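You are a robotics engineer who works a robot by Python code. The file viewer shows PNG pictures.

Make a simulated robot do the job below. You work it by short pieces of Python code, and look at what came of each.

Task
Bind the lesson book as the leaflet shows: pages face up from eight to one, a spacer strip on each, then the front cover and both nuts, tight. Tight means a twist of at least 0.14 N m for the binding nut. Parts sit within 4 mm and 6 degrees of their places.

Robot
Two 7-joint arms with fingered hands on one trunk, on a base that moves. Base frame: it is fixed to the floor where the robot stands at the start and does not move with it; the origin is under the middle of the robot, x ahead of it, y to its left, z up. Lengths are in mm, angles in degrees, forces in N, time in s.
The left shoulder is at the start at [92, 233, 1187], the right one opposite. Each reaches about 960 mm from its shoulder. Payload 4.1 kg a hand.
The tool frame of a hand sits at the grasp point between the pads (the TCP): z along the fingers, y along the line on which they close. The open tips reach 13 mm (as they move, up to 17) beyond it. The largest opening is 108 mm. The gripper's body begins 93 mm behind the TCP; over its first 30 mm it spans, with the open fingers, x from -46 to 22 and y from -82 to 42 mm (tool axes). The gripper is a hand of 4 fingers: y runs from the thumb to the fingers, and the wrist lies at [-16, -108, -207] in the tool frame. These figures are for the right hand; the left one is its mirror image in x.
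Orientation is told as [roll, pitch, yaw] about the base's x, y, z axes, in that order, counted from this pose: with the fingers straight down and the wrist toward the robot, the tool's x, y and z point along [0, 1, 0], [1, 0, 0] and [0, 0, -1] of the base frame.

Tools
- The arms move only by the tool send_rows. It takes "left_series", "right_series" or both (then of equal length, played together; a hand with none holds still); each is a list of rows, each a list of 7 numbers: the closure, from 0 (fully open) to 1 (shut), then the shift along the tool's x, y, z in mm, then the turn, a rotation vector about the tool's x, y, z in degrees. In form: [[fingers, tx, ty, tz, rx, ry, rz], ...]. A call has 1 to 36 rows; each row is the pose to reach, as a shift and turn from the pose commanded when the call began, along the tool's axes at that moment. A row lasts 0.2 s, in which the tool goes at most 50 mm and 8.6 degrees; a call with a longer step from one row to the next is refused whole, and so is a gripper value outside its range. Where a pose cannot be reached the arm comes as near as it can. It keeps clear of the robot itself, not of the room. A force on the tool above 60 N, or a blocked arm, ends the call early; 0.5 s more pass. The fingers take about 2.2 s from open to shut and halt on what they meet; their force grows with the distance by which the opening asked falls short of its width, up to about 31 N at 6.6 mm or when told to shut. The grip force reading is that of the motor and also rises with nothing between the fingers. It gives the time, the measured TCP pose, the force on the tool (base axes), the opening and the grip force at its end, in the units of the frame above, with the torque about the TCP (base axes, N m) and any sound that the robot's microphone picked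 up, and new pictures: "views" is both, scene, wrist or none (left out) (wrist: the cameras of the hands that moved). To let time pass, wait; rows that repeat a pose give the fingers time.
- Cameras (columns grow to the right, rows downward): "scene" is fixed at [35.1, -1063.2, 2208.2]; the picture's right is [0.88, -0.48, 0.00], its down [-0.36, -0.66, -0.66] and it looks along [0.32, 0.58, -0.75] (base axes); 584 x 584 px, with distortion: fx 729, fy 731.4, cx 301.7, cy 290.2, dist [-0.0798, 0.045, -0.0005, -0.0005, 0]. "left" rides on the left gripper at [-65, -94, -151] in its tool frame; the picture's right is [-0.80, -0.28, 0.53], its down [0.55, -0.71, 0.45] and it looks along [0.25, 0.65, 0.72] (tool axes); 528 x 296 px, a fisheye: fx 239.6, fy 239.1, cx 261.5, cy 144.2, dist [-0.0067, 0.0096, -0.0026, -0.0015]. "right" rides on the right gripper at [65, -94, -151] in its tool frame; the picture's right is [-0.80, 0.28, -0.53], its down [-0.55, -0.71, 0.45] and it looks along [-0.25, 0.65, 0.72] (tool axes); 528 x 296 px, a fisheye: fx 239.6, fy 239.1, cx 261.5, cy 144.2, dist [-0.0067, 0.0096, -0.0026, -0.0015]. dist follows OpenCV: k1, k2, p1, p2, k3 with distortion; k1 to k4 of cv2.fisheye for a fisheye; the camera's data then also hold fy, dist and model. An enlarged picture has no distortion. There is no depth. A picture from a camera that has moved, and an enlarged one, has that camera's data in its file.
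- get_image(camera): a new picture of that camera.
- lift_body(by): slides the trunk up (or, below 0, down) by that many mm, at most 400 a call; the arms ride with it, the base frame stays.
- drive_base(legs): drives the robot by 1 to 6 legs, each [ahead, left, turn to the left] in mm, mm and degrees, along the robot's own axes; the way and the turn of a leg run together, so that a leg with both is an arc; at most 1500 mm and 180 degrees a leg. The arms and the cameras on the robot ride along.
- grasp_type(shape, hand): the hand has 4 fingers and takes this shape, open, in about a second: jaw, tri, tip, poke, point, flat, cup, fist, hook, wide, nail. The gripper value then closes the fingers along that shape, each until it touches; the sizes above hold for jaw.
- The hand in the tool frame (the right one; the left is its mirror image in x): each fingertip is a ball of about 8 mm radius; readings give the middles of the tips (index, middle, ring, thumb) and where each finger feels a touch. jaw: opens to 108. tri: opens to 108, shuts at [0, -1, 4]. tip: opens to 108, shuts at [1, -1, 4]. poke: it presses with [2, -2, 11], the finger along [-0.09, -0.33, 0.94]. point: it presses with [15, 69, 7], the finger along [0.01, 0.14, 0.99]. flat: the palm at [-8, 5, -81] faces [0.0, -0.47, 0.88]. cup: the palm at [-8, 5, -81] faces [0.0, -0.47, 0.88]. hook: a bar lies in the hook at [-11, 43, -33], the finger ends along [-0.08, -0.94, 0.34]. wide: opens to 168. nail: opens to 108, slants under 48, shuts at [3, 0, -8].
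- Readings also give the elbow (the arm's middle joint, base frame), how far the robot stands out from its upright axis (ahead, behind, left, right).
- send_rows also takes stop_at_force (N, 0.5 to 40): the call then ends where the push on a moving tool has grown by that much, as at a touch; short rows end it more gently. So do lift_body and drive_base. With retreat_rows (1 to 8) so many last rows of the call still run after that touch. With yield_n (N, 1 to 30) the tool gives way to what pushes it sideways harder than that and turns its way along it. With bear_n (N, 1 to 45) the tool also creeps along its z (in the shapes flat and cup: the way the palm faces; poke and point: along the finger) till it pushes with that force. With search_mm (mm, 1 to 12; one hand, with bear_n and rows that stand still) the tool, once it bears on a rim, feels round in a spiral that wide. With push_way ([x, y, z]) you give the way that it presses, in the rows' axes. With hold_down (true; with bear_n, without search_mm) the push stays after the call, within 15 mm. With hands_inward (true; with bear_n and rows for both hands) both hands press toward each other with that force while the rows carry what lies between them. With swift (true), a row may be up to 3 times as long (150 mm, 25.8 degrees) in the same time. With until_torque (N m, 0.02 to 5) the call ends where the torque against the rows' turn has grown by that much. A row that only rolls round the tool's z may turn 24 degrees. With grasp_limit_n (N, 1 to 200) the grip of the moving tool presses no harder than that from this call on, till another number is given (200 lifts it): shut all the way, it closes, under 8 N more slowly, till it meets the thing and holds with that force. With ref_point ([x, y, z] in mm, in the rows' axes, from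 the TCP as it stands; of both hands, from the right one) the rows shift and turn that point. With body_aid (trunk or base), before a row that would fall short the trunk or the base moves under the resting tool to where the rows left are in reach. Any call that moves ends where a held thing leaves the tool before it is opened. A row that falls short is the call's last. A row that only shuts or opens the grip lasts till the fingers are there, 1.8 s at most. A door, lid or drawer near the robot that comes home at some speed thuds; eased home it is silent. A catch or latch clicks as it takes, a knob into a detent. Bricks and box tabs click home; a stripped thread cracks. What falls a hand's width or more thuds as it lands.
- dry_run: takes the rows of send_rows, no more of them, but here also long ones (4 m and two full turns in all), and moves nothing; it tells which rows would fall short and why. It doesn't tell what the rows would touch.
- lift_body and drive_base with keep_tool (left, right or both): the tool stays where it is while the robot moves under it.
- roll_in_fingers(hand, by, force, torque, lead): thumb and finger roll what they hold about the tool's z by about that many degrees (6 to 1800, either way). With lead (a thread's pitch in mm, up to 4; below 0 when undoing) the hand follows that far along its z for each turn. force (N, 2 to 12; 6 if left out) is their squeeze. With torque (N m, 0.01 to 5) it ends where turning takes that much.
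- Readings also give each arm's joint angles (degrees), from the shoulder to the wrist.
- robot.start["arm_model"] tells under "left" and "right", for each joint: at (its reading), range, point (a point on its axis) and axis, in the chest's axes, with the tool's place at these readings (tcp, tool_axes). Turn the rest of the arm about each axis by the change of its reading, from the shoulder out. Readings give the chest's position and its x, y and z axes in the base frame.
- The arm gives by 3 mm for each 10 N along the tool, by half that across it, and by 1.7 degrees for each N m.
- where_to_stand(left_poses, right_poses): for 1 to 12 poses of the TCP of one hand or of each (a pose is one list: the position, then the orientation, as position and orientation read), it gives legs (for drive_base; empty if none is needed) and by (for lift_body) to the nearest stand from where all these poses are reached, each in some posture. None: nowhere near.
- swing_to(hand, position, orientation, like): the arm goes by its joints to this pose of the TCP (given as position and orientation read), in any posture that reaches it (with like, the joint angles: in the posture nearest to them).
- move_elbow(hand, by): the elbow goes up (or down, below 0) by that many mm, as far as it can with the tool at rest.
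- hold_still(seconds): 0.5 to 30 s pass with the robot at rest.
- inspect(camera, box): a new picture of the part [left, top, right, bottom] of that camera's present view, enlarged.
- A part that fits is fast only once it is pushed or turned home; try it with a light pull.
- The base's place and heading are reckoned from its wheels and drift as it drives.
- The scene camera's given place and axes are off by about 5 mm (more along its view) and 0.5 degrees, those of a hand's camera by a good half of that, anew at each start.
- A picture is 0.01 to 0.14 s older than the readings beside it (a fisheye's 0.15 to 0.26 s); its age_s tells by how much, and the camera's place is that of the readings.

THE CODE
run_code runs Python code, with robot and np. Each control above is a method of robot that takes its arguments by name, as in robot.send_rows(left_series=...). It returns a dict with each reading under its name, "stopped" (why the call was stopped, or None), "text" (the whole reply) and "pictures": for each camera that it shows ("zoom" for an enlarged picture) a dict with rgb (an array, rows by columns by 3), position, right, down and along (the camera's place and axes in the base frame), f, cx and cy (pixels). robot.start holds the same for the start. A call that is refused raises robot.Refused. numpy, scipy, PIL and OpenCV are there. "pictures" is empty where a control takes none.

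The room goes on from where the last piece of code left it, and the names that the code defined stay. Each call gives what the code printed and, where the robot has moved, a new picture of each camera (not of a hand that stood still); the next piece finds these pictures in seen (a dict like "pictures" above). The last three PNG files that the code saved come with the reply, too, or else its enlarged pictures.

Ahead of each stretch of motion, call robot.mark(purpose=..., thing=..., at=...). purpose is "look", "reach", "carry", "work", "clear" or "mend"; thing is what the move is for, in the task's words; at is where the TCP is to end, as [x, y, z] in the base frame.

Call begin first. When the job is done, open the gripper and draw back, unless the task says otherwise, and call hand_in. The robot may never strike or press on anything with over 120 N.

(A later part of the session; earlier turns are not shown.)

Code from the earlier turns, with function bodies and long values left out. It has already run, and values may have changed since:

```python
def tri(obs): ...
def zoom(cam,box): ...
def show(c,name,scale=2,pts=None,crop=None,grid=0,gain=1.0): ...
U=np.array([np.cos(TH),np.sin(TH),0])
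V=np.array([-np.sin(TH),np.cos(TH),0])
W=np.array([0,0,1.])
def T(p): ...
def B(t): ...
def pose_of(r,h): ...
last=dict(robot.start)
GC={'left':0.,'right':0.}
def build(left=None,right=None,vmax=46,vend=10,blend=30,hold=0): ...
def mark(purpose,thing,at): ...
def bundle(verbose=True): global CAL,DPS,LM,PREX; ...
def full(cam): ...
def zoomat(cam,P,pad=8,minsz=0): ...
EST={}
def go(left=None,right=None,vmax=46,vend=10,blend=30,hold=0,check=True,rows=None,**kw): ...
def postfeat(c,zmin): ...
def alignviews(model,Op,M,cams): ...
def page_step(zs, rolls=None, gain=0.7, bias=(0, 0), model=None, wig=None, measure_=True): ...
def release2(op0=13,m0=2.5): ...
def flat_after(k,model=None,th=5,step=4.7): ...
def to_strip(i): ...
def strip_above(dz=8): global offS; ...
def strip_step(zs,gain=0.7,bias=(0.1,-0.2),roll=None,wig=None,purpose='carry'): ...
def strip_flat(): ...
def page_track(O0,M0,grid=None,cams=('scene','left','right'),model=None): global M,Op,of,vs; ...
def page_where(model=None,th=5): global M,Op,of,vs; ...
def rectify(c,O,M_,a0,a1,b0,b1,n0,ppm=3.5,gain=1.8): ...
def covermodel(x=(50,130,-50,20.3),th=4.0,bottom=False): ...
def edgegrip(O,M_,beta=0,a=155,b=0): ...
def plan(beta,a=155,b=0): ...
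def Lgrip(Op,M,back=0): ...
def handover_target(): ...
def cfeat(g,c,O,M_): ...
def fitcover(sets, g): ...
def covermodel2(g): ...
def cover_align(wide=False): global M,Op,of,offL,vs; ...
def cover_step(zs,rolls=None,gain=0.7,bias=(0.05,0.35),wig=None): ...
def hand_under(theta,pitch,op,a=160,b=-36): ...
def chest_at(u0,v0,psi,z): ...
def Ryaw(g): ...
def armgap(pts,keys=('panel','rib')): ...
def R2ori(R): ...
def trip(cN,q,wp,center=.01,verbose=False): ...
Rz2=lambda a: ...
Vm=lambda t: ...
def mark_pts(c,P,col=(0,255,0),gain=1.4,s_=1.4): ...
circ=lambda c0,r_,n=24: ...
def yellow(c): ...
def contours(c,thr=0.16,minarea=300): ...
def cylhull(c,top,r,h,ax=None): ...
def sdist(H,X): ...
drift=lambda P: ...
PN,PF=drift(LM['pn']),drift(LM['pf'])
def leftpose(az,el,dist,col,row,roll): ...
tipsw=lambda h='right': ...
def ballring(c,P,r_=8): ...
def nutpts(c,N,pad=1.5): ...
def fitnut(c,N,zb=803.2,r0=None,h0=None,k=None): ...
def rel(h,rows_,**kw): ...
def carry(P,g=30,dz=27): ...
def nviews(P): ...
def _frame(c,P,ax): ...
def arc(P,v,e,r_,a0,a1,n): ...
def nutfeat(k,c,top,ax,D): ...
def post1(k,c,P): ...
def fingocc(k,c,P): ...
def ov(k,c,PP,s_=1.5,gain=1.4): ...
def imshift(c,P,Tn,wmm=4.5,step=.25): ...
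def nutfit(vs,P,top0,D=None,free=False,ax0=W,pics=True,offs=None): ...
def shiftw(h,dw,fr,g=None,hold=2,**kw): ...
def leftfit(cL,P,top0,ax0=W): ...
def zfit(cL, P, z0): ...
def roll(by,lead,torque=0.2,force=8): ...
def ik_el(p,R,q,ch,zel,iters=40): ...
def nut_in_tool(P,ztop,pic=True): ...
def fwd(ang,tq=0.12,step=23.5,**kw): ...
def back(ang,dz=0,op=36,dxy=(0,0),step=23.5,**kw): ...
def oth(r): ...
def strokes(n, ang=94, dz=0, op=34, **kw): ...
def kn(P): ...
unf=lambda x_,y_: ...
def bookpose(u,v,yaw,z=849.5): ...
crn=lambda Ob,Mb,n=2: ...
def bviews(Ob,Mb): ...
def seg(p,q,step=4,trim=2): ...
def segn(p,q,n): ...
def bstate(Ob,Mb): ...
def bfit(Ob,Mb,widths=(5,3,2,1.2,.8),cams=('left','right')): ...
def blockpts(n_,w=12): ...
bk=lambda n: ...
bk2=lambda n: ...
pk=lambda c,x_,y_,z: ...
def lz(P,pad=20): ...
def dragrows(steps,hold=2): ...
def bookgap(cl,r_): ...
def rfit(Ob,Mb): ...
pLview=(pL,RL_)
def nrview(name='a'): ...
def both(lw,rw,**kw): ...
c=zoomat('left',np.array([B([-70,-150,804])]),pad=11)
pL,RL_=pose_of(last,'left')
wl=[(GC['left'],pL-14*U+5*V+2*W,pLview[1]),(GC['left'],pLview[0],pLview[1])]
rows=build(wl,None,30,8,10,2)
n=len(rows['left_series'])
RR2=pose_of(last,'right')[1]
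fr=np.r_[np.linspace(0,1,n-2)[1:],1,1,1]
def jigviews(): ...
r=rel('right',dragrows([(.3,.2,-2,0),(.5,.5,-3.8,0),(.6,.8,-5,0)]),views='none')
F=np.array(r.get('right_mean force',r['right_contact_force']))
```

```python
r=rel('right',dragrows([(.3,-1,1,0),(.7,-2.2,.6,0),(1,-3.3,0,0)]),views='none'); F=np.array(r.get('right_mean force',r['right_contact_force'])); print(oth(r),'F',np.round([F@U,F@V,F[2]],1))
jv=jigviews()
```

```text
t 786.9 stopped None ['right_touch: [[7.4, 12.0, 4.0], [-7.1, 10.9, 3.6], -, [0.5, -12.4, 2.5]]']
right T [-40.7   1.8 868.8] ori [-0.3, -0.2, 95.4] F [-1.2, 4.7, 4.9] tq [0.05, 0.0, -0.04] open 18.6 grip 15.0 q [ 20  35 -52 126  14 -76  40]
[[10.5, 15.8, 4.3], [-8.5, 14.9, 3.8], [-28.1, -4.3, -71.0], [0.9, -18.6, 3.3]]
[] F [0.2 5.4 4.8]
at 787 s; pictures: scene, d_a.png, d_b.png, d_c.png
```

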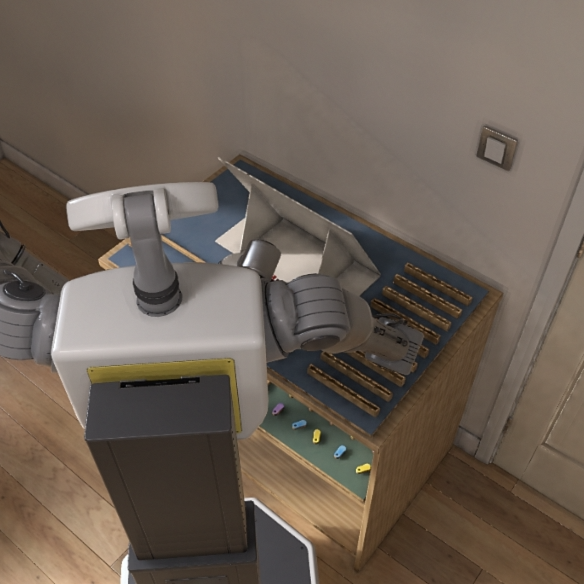

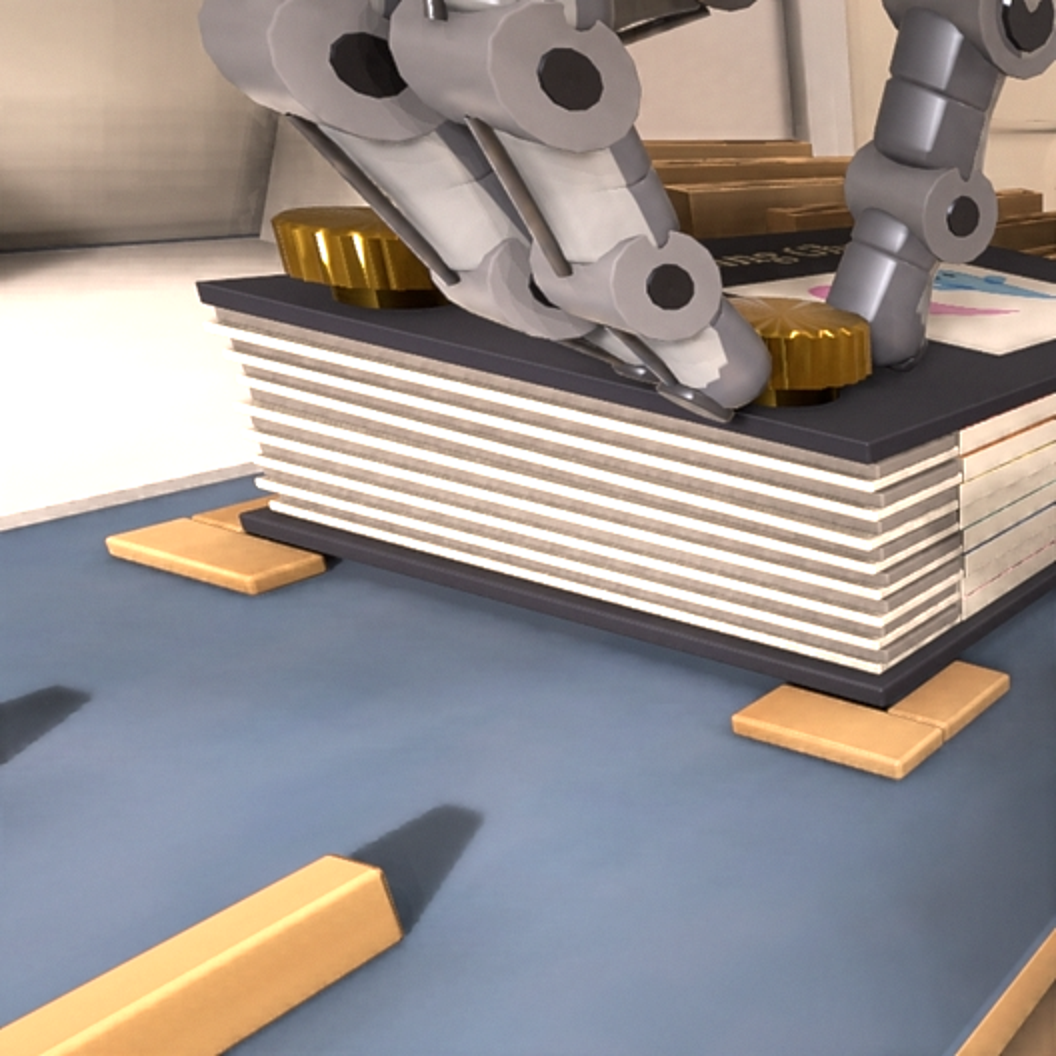

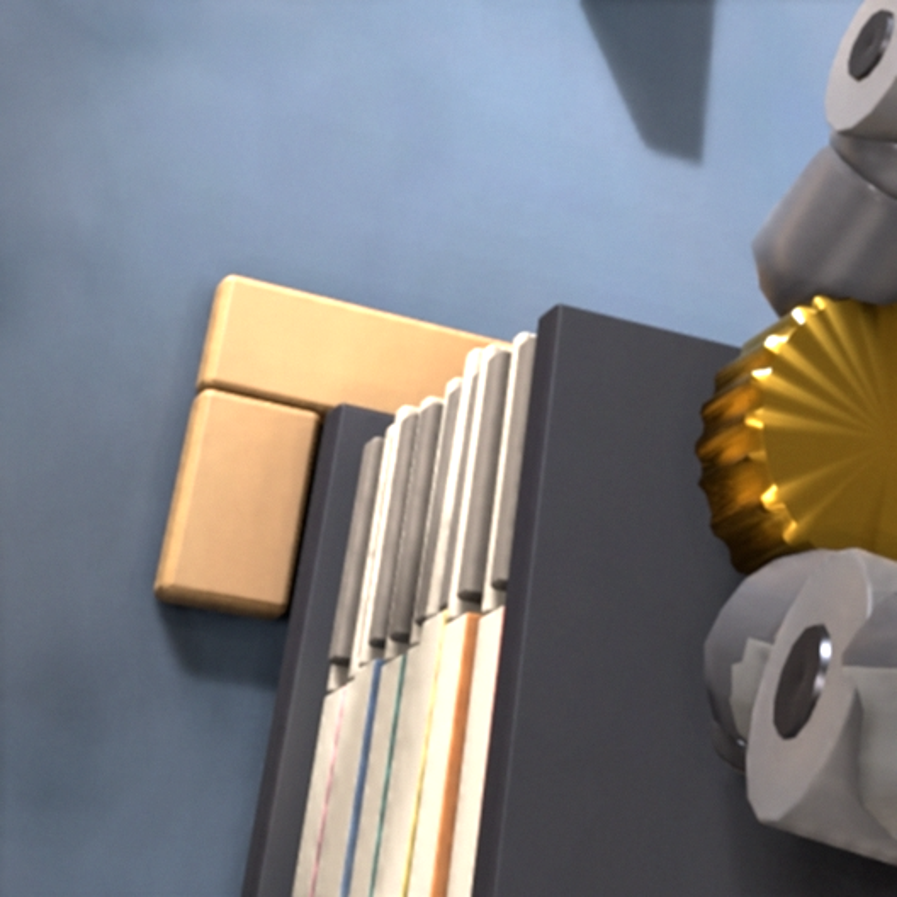

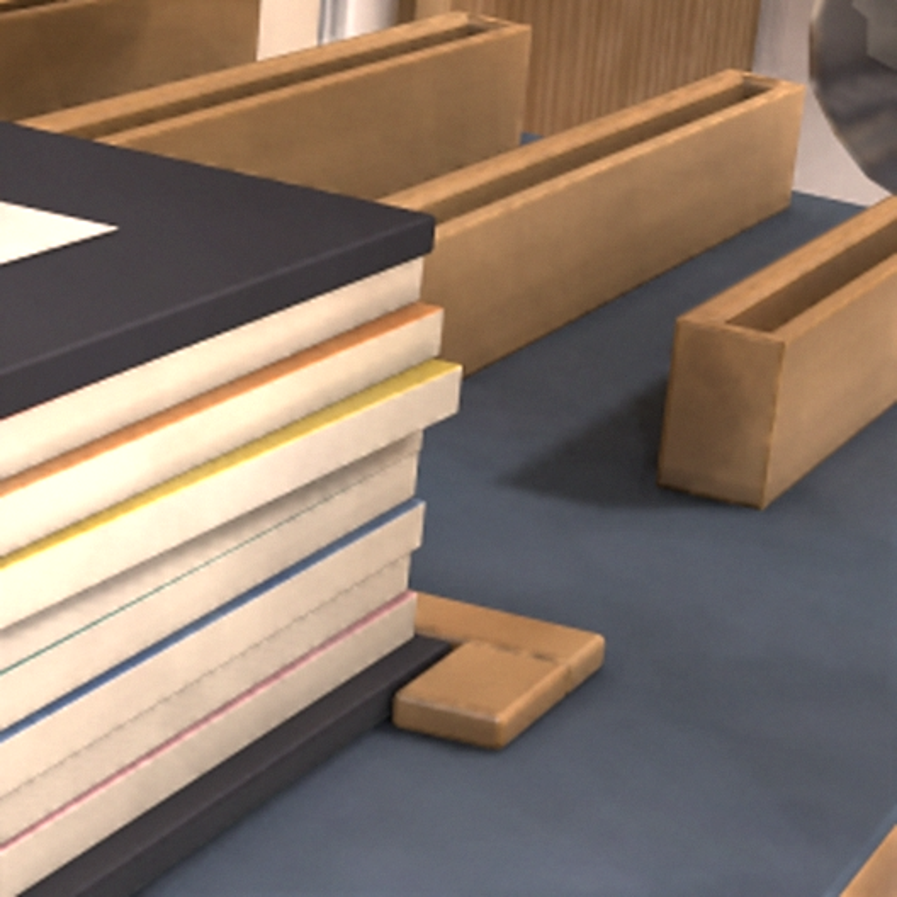

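```python
cF=zoomat('left',np.array([drift(LM['FLo']),drift(LM['FLl']),B([65,17,810])]),pad=7); show(cF['rgb'][::-1,::-1],'/tmp/d_a.png',1.8,gain=1.7)
cN=zoomat('left',np.array([drift(LM['NLo']),drift(LM['NLl']),drift(LM['NLs']),B([-68,17,812])]),pad=5); show(cN['rgb'][::-1,::-1],'/tmp/d_b.png',1.8,gain=1.7)
c3=zoomat('left',np.array([B([-70,-165,805])]),pad=10); show(c3['rgb'][::-1,::-1],'/tmp/d_c.png',1.8,gain=2.2)
```

```text
at 787 s; pictures: d_a.png, d_b.png, d_c.png
```

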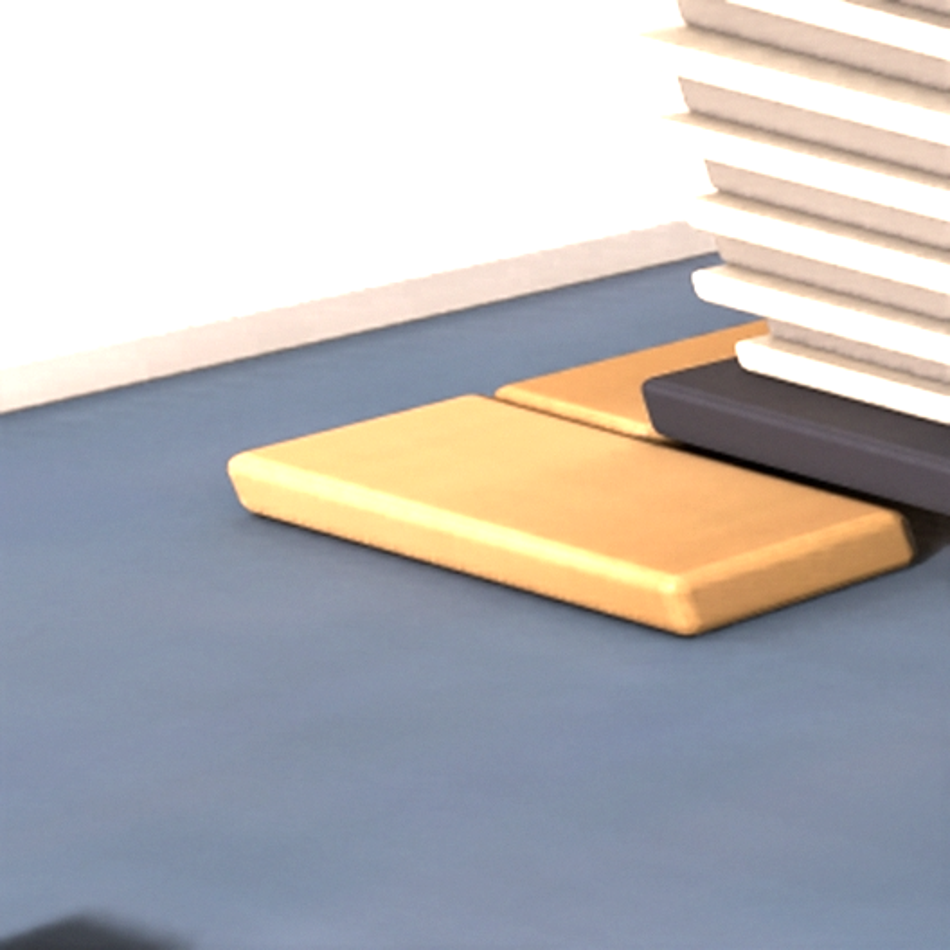

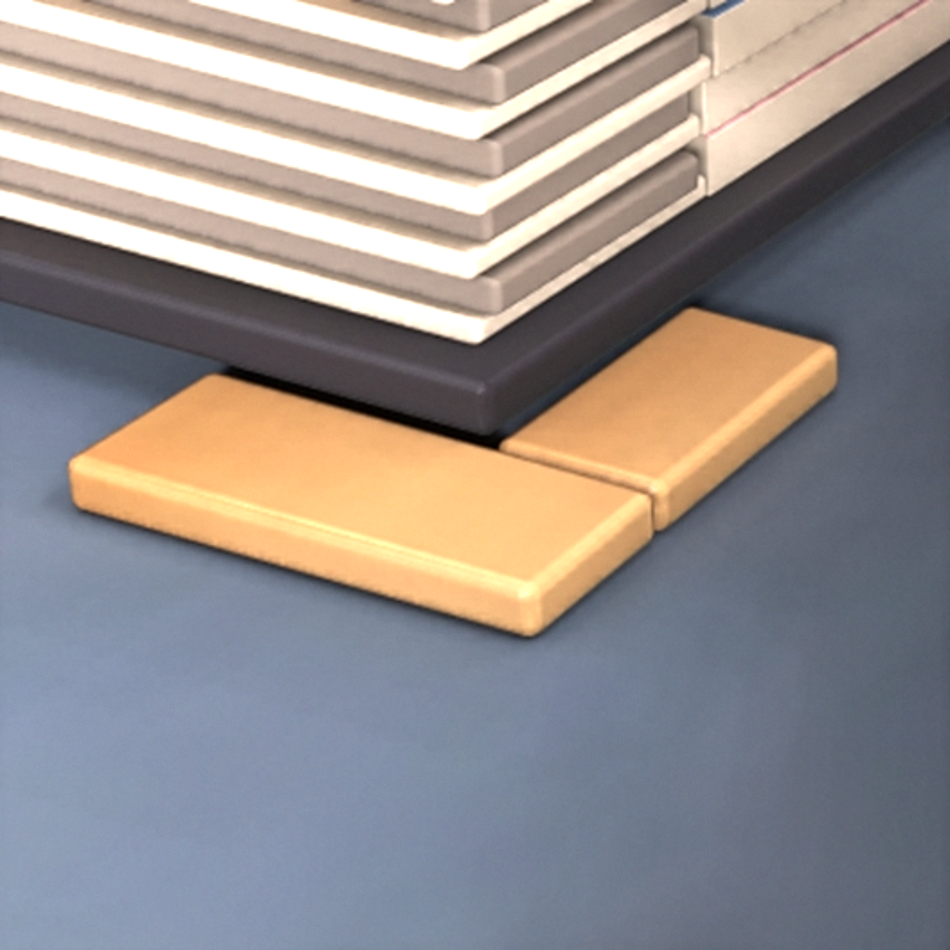

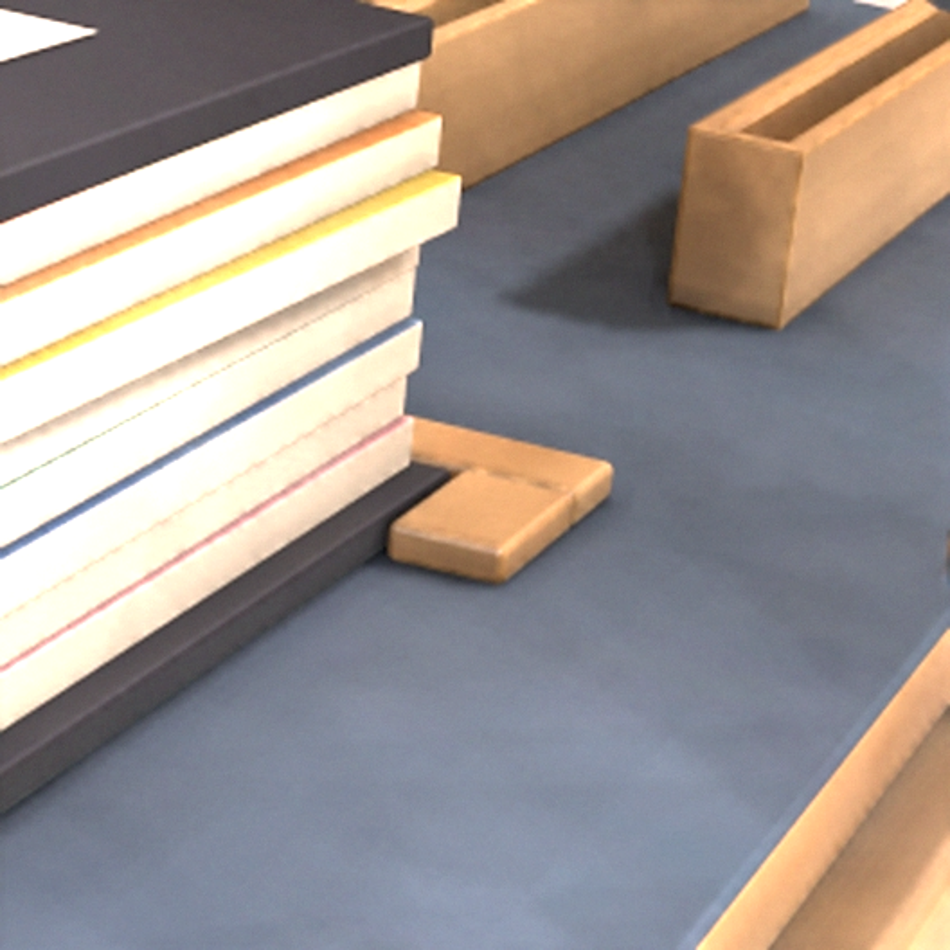

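```python
fl=lambda x_,y_,s_=1.8:(527-((x_+.5)/s_-.5),527-((y_+.5)/s_-.5)); nf=lambda x_,y_,s_=1.7:((x_+.5)/s_-.5,(y_+.5)/s_-.5)
cR2=jv[1]
for nm,a_,b_ in(('book NL top',(487,386),(341,405)),('block inner corner',(503,444),(320,412)),('block outer corner',(531,590),(226,278)),('short leg inner end',(692,308),(288,606)),('short leg outer end',(834,350),(158,590))):
    P,e=tri([(cN,fl(*a_)),(cR2,nf(*b_))]); print(nm,T(P).round(1),e)
zt=806
print('FL block: outer corner',pk(cF,232,460,zt),'long end outer',pk(cF,683,580,zt),'long end inner',pk(cF,901,511,zt),'joint outer',pk(cF,478,395,zt))
for z in(806,807,808): print(z,'book FL bottom',pk(cF,658,438,z),'top',pk(cF,642,384,z+4),'| NL bottom',pk(cN,490,433,z),'top',pk(cN,487,386,z+4))
print('NL block',pk(cN,503,444,zt),pk(cN,531,590,zt),pk(cN,218,376,zt),'height',pk(cN,533,636,803.2))
```

```text
book NL top [-69.   18.1 810.4] [0.2, 0.2]
block inner corner [-70.   18.4 806.5] [0.3, 0.3]
block outer corner [-81.1  29.9 806.2] [0.0, 0.0]
short leg inner end [-69.8  -0.8 806.5] [0.4, 0.4]
short leg outer end [-81.2  -1.1 805.9] [0.1, 0.1]
FL block: outer corner [ 79.9  30.6 806. ] long end outer [ 49.   29.9 806. ] long end inner [ 49.2  19.  806. ] joint outer [ 80.2  19.4 806. ]
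806 book FL bottom [ 67.7  18.7 806. ] top [ 66.9  19.  810. ] | NL bottom [-68.4  17.1 806. ] top [-68.8  17.6 810. ]
807 book FL bottom [ 65.6  19.8 807. ] top [ 64.7  20.2 811. ] | NL bottom [-69.4  18.3 807. ] top [-69.8  18.8 811. ]
808 book FL bottom [ 63.4  21.  808. ] top [ 62.5  21.4 812. ] | NL bottom [-70.4  19.4 808. ] top [-70.8  20.  812. ]
NL block [-69.9  17.8 806. ] [-81.   29.7 806. ] [-50.2  18.9 806. ] height [-81.5  30.4 803.2]
at 787 s; pictures: none, as the robot has not moved
```

```python
r=rel('right',dragrows([(0,0,2.2,0),(0,-.4,3.6,0),(0,-.9,3.6,0),(0,-.9,3.6,0),(0,-.5,1.5,0),(0,.3,-.5,0),(0,.8,-1.5,0)]),views='none'); F=np.array(r.get('right_mean force',r['right_contact_force'])); print(oth(r),'F',np.round([F@U,F@V,F[2]],1))
jv=jigviews()
```

```text
t 789.2 stopped None ['right_touch: [[6.4, 12.7, 4.3], [-5.3, 10.7, 4.3], -, [-0.2, -12.3, 3.3]]']
right T [-39.4   2.5 864.8] ori [-0.3, 0.0, 95.4] F [-1.7, 3.3, 0.2] tq [0.04, 0.03, 0.02] open 18.9 grip 14.6 q [ 20  35 -52 126  14 -76  40]
[[9.0, 15.9, 3.9], [-8.7, 16.0, 3.4], [-28.1, -4.3, -71.0], [0.9, -18.6, 3.3]]
[] F [-0.3  4.2  0.1]
at 789 s; pictures: scene, d_a.png, d_b.png, d_c.png
```

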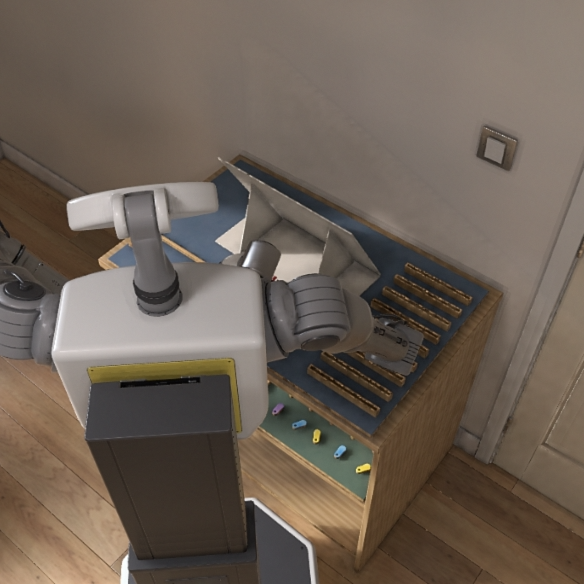

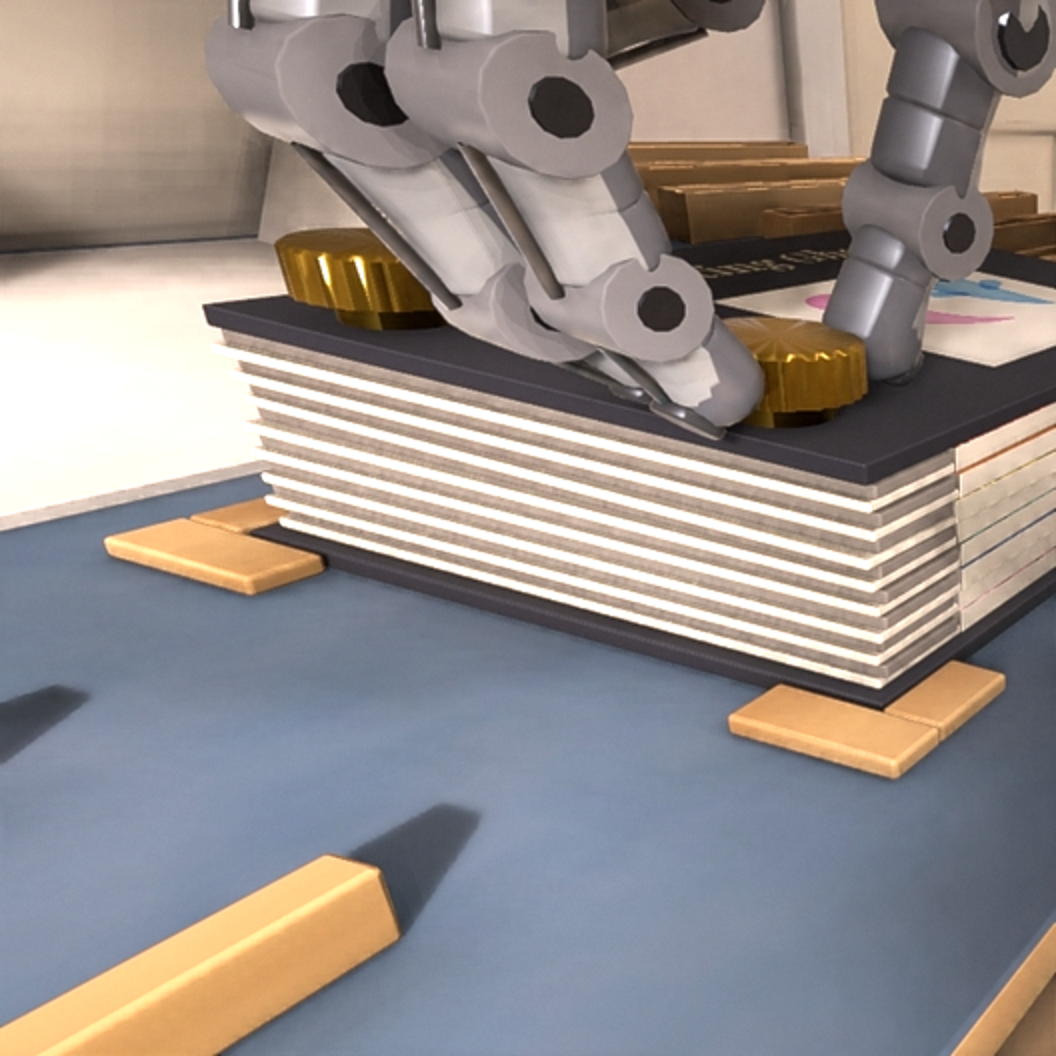

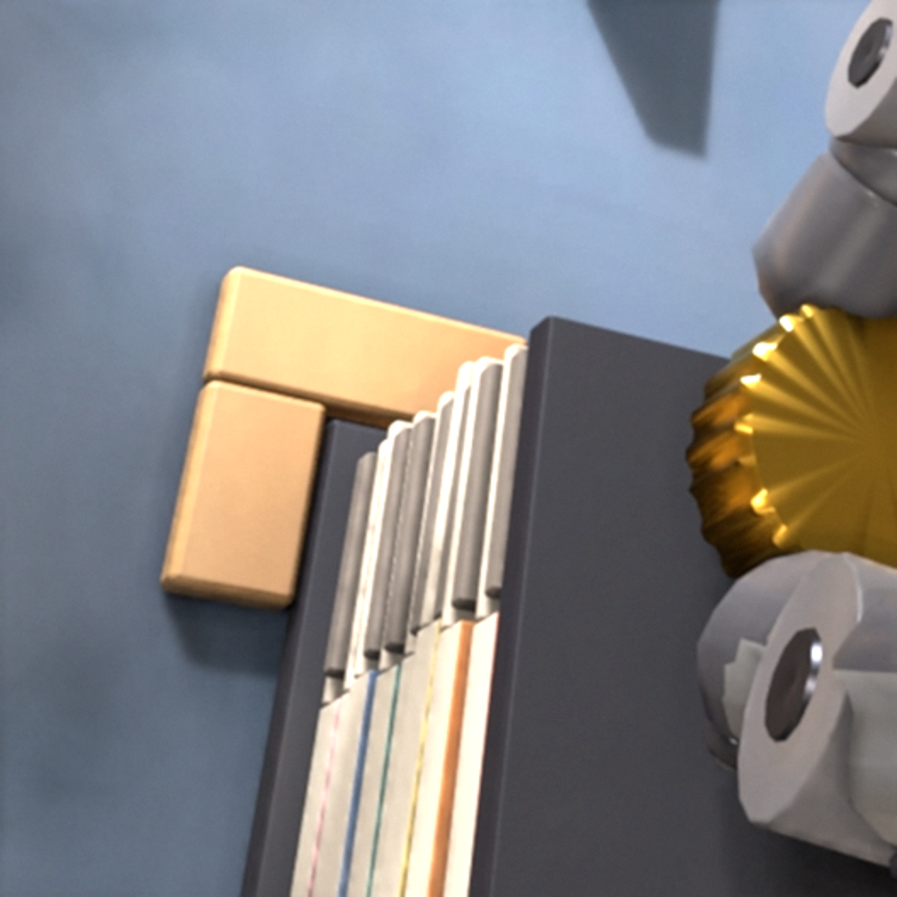

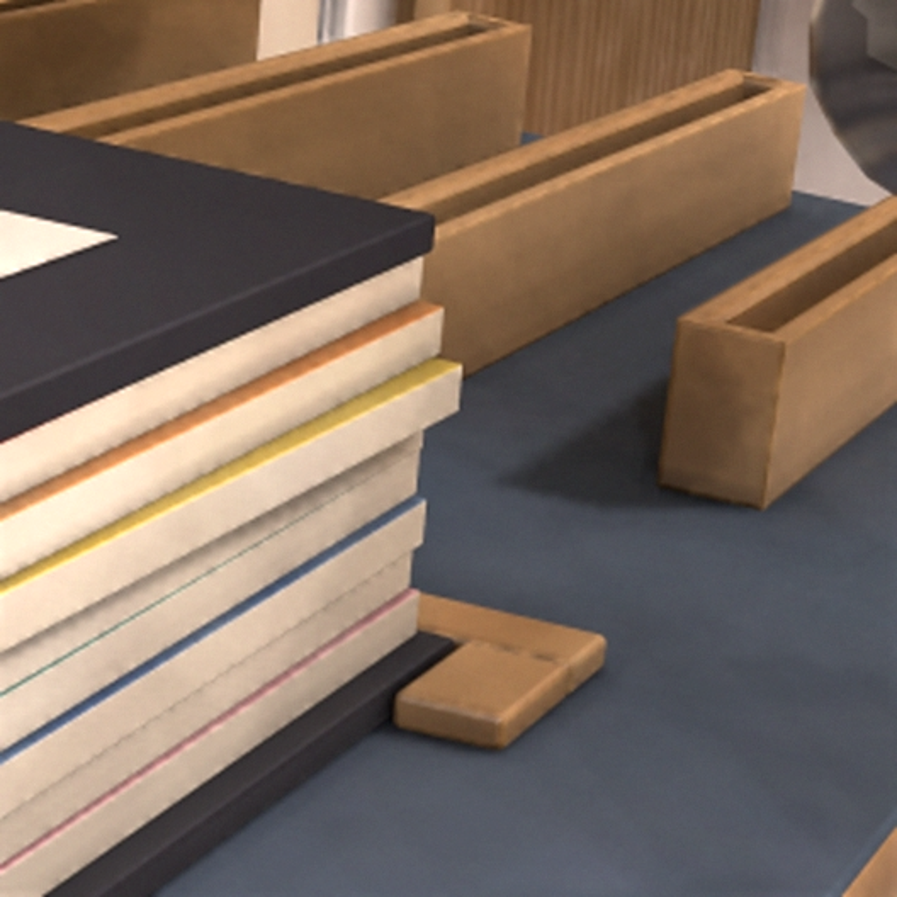

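```python
mark('work','first binding nut',B([-40,4,864]))
r=rel('right',dragrows([(0,2.2,-.4,0)],hold=1),grasp_limit_n=200,views='none'); F=np.array(r.get('right_mean force',r['right_contact_force'])); print(oth(r),'F',np.round([F@U,F@V,F[2]],1))
K0=kn(PN); g0=113.5-r['right_orientation'][2]
if np.hypot(F[0],F[1])<6:
    r=fwd(56,tq=0.22,step=4.0); print('turned',113.5-r['right_orientation'][2]-g0,oth(r))
K1=kn(PN); show(np.vstack([K0[150:420],K1[150:420]]),'/tmp/d_a.png',1.6,gain=1.7)
```

```text
t 790.1 stopped None ['right_touch: [[5.9, 11.2, 3.0], [-7.2, 10.1, 4.0], -, [0.2, -12.8, 2.4]]']
right T [-40.4   3.5 863.9] ori [-0.5, 0.2, 95.6] F [-2.3, 0.2, 2.9] tq [-0.02, 0.03, 0.1] open 16.0 grip 30.4 q [ 20  35 -52 125  14 -76  40]
[[8.2, 14.9, 3.4], [-9.0, 13.7, 3.8], [-28.1, -4.3, -71.0], [0.9, -18.6, 3.3]]
[] F [-2.   1.1  2.9]
t 794.6 stopped None ['right_touch: [[10.6, 9.9, 3.7], [-14.5, -7.8, 5.1], -, [0.3, 1.2, 6.0]]']
right T [-40.5  -0.9 865.5] ori [-0.7, -0.3, 39.1] F [5.8, -13.5, 9.3] tq [-0.07, -0.04, -0.21] open 5.8 grip 0.0 q [  16   12  -50  115  -18 -109   74]
[[6.5, 9.4, 1.8], [-10.8, -2.6, -1.6], [-27.0, -8.0, -62.8], [2.9, 0.2, -0.5]]
  elbow [-123. -350.  928.]
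turned 56.5 []
at 795 s; pictures: scene, right, d_a.png
```

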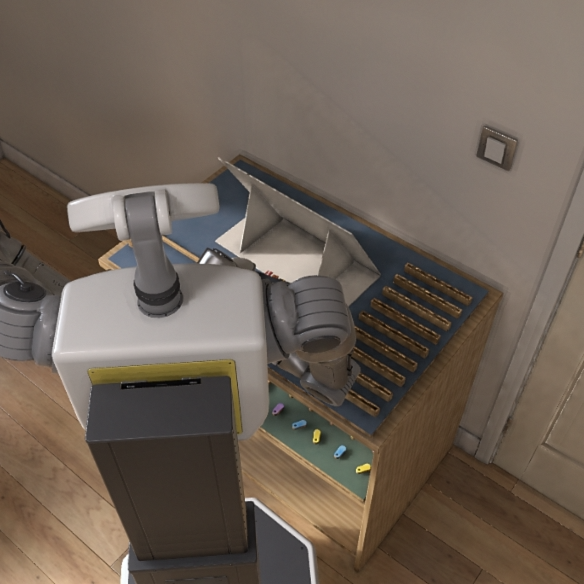

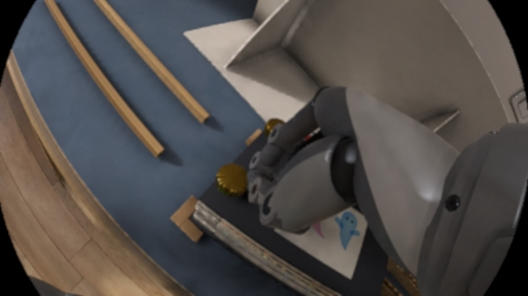

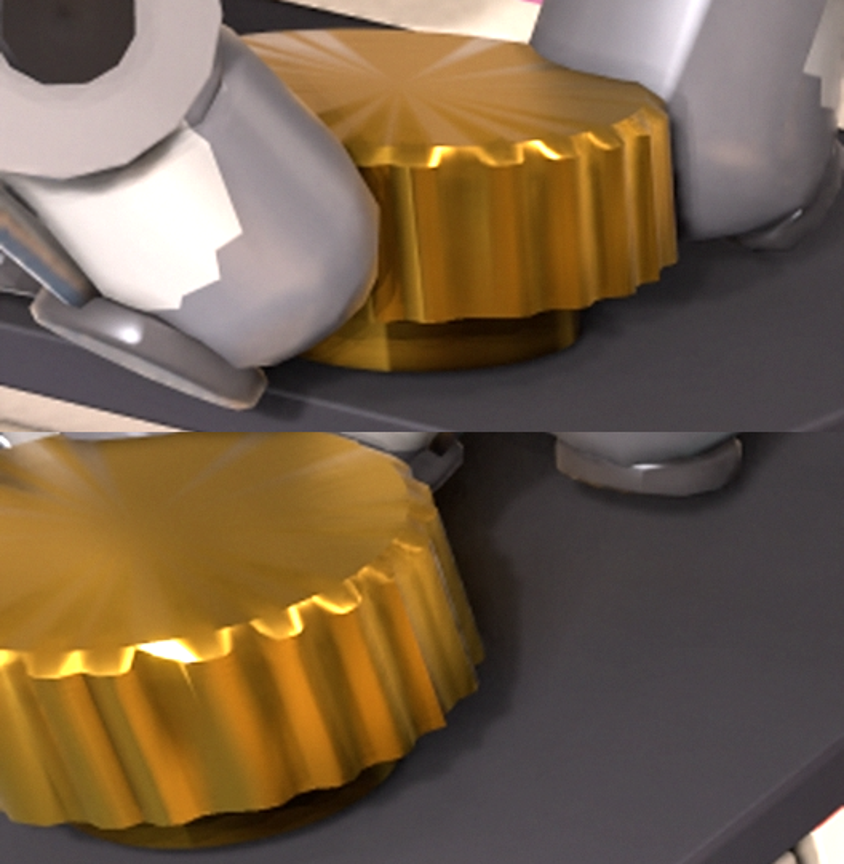

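```python
show(full('left')['rgb'][::-1,::-1],'/tmp/v_left.png',2.2,gain=1.2)
c=zoomat('left',np.array([drift(LM['NLo']),drift(LM['FLo']),drift(LM['NRo']),PN+[0,0,40],PF+[0,0,40]]),pad=10); show(c['rgb'][::-1,::-1],'/tmp/d_a.png',2,gain=1.4)
show(zoom('right',[160,100,380,296]),'/tmp/d_b.png',1.8,gain=1.6)
F=np.array(r['right_contact_force']); print(np.round([F@U,F@V,F[2]],1),[T(t_).round(1) for t_ in tipsw()],r['text'][-900:])
```

```text
[ -0.1 -14.7   9.3] [array([-33.2,   7.9, 863.7]), array([-40.1, -12. , 867.2]), array([-41.5, -28.4, 928.6]), array([-41.1,   1.9, 866. ])] ngles: [68.3, 44.6, -122.1, 111.9, 21.3, 15.7, -121.1]
left_elbow: [-63.2, 161.5, 1205.5]
right_position: [453.8, 41.3, 865.5]
right_orientation: [-0.7, -0.3, 39.1]
right_contact_force: [5.8, -13.5, 9.3]
right_ft_torque: [-0.07, -0.04, -0.21]
right_opening: 5.8
right_gripper_force: 0.0
right_shape: tri
right_fingertips: [[6.5, 9.4, 1.8], [-10.8, -2.6, -1.6], [-27.0, -8.0, -62.8], [2.9, 0.2, -0.5]]
right_touch: [[10.6, 9.9, 3.7], [-14.5, -7.8, 5.1], -, [0.3, 1.2, 6.0]]
right_joint angles: [15.9, 12.4, -49.5, 115.1, -18.2, -109.1, 74.4]
right_elbow: [518.0, -312.0, 928.2]
right joints allow a turn about the tool's z of: [20.0, -350.0]
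trunk travel left (down, up): [-795.0, 145.0]
robot x, y, heading: [169.3, -379.5, 67.4]
stands out: [545.0, 289.0, 505.0, 367.0]
chest position: [172.0, -378.9, 1288.2]
chest axes: [[0.3881, 0.9216, -0.0017], [-0.9216, 0.3881, 0.0005], [0.0011, 0.0014, 1.0]]
at 795 s; pictures: v_left.png, d_a.png, d_b.png
```

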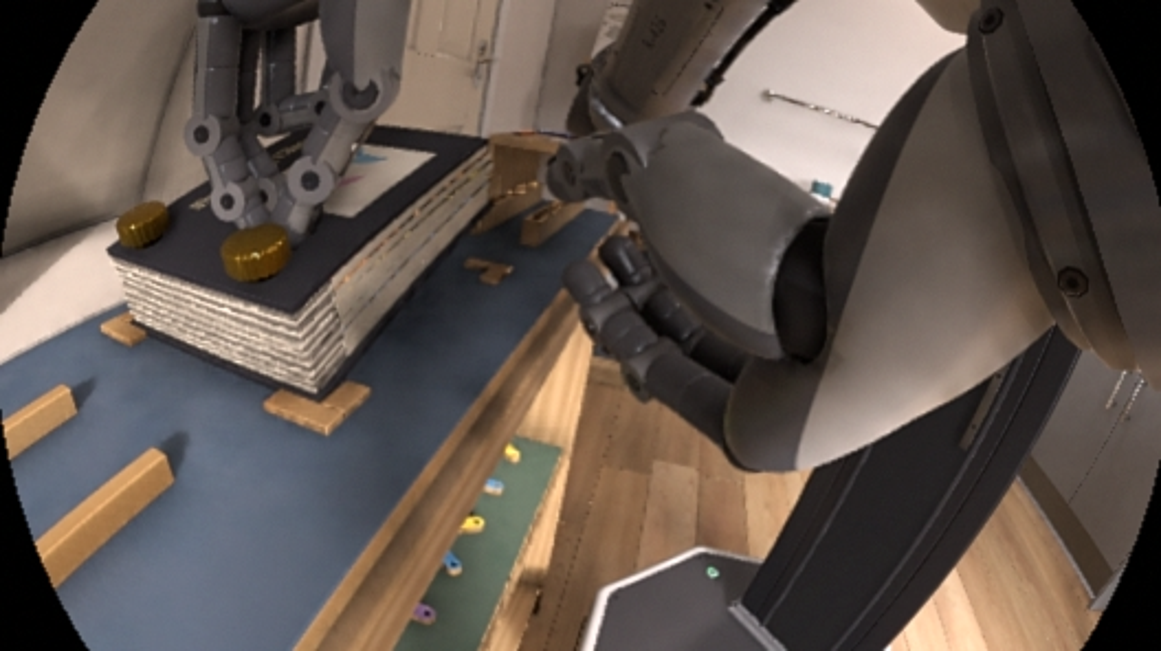

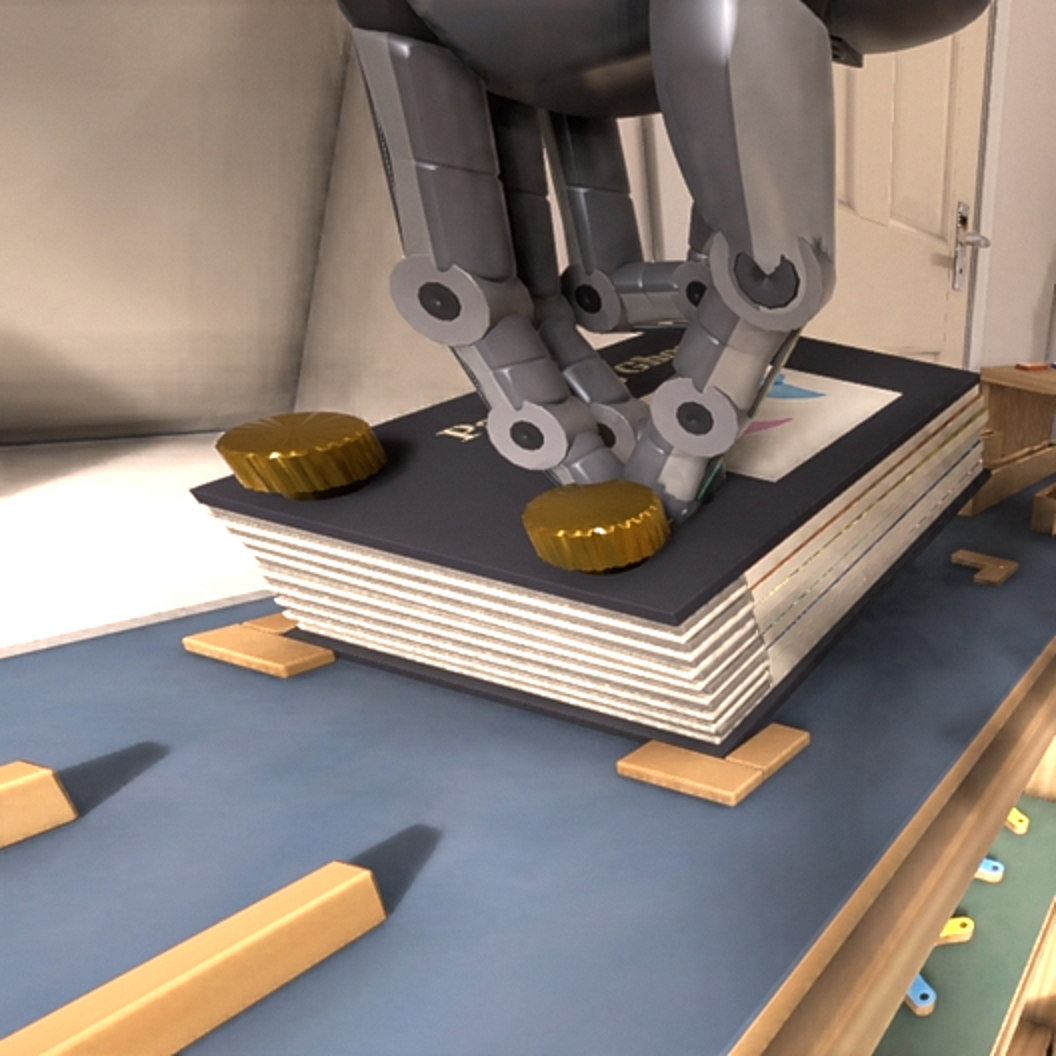

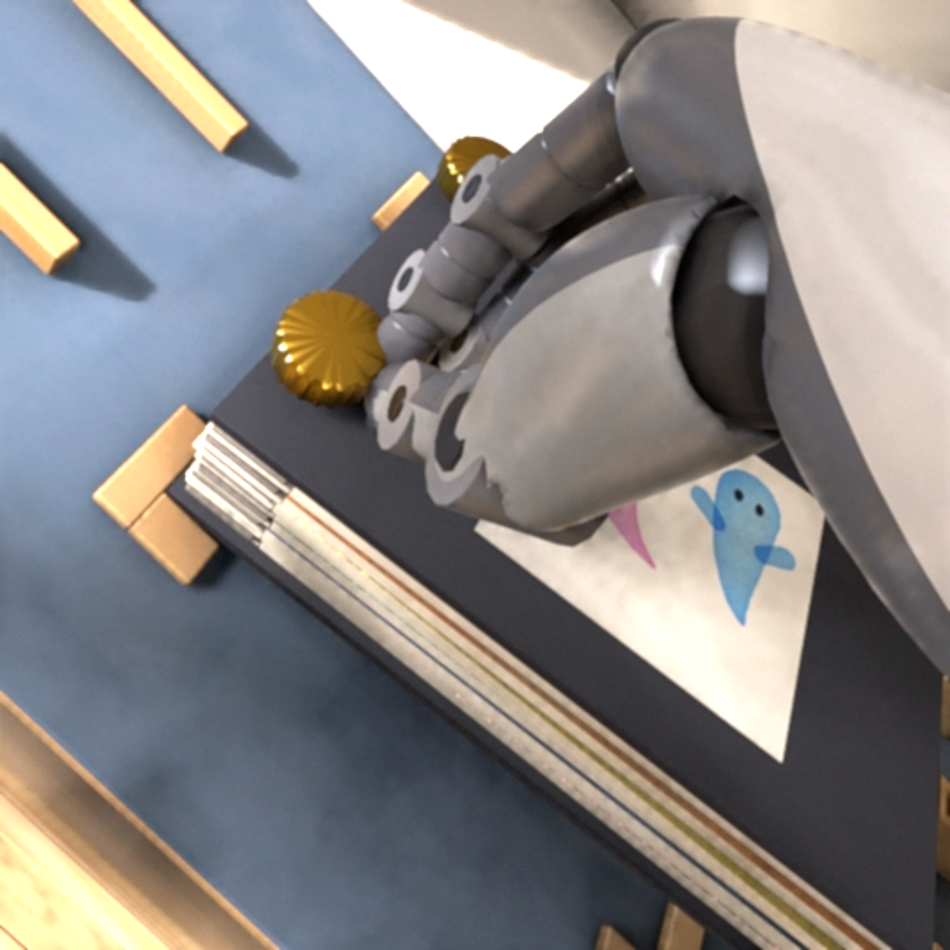

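```python
mark('mend','lesson book',B([-40,-25,861]))
vv=np.array([2,5,8,11,13.5,16,18,20,21.7,23.3,24.8,26.3,28]); zz=np.interp(vv,[0,3,7,11,15,18.5,21.5,28],[0,1,1.5,1.2,.3,-.8,-1.7,-1.8])
r=rel('right',dragrows([(0,-a_,b_,0) for a_,b_ in zip(vv,zz)]),views='none'); F=np.array(r.get('right_mean force',r['right_contact_force'])); print(oth(r),'F',np.round([F@U,F@V,F[2]],1))
jv=jigviews()
```

```text
t 796.3 stopped stopped in row 6 (right hand): the held thing left the tool; the commanded pose is now the measured one []
right T [-36.9 -14.8 865.7] ori [-0.8, -0.3, 38.6] F [7.5, -8.3, 0.1] tq [-0.03, 0.0, -0.08] open 0.1 grip 31.0 q [  15   13  -49  116  -19 -109   74]
[[10.0, 8.1, 2.7], [-11.6, -12.0, -6.5], [-28.2, -3.9, -71.7], [4.1, 7.2, -2.7]]
['stopped in row 6 (right hand): the held thing left the tool; the commanded pose is now the measured one'] F [  3.6 -10.6   0.1]
at 796 s; pictures: scene, right, d_a.png, d_b.png, d_c.png
```

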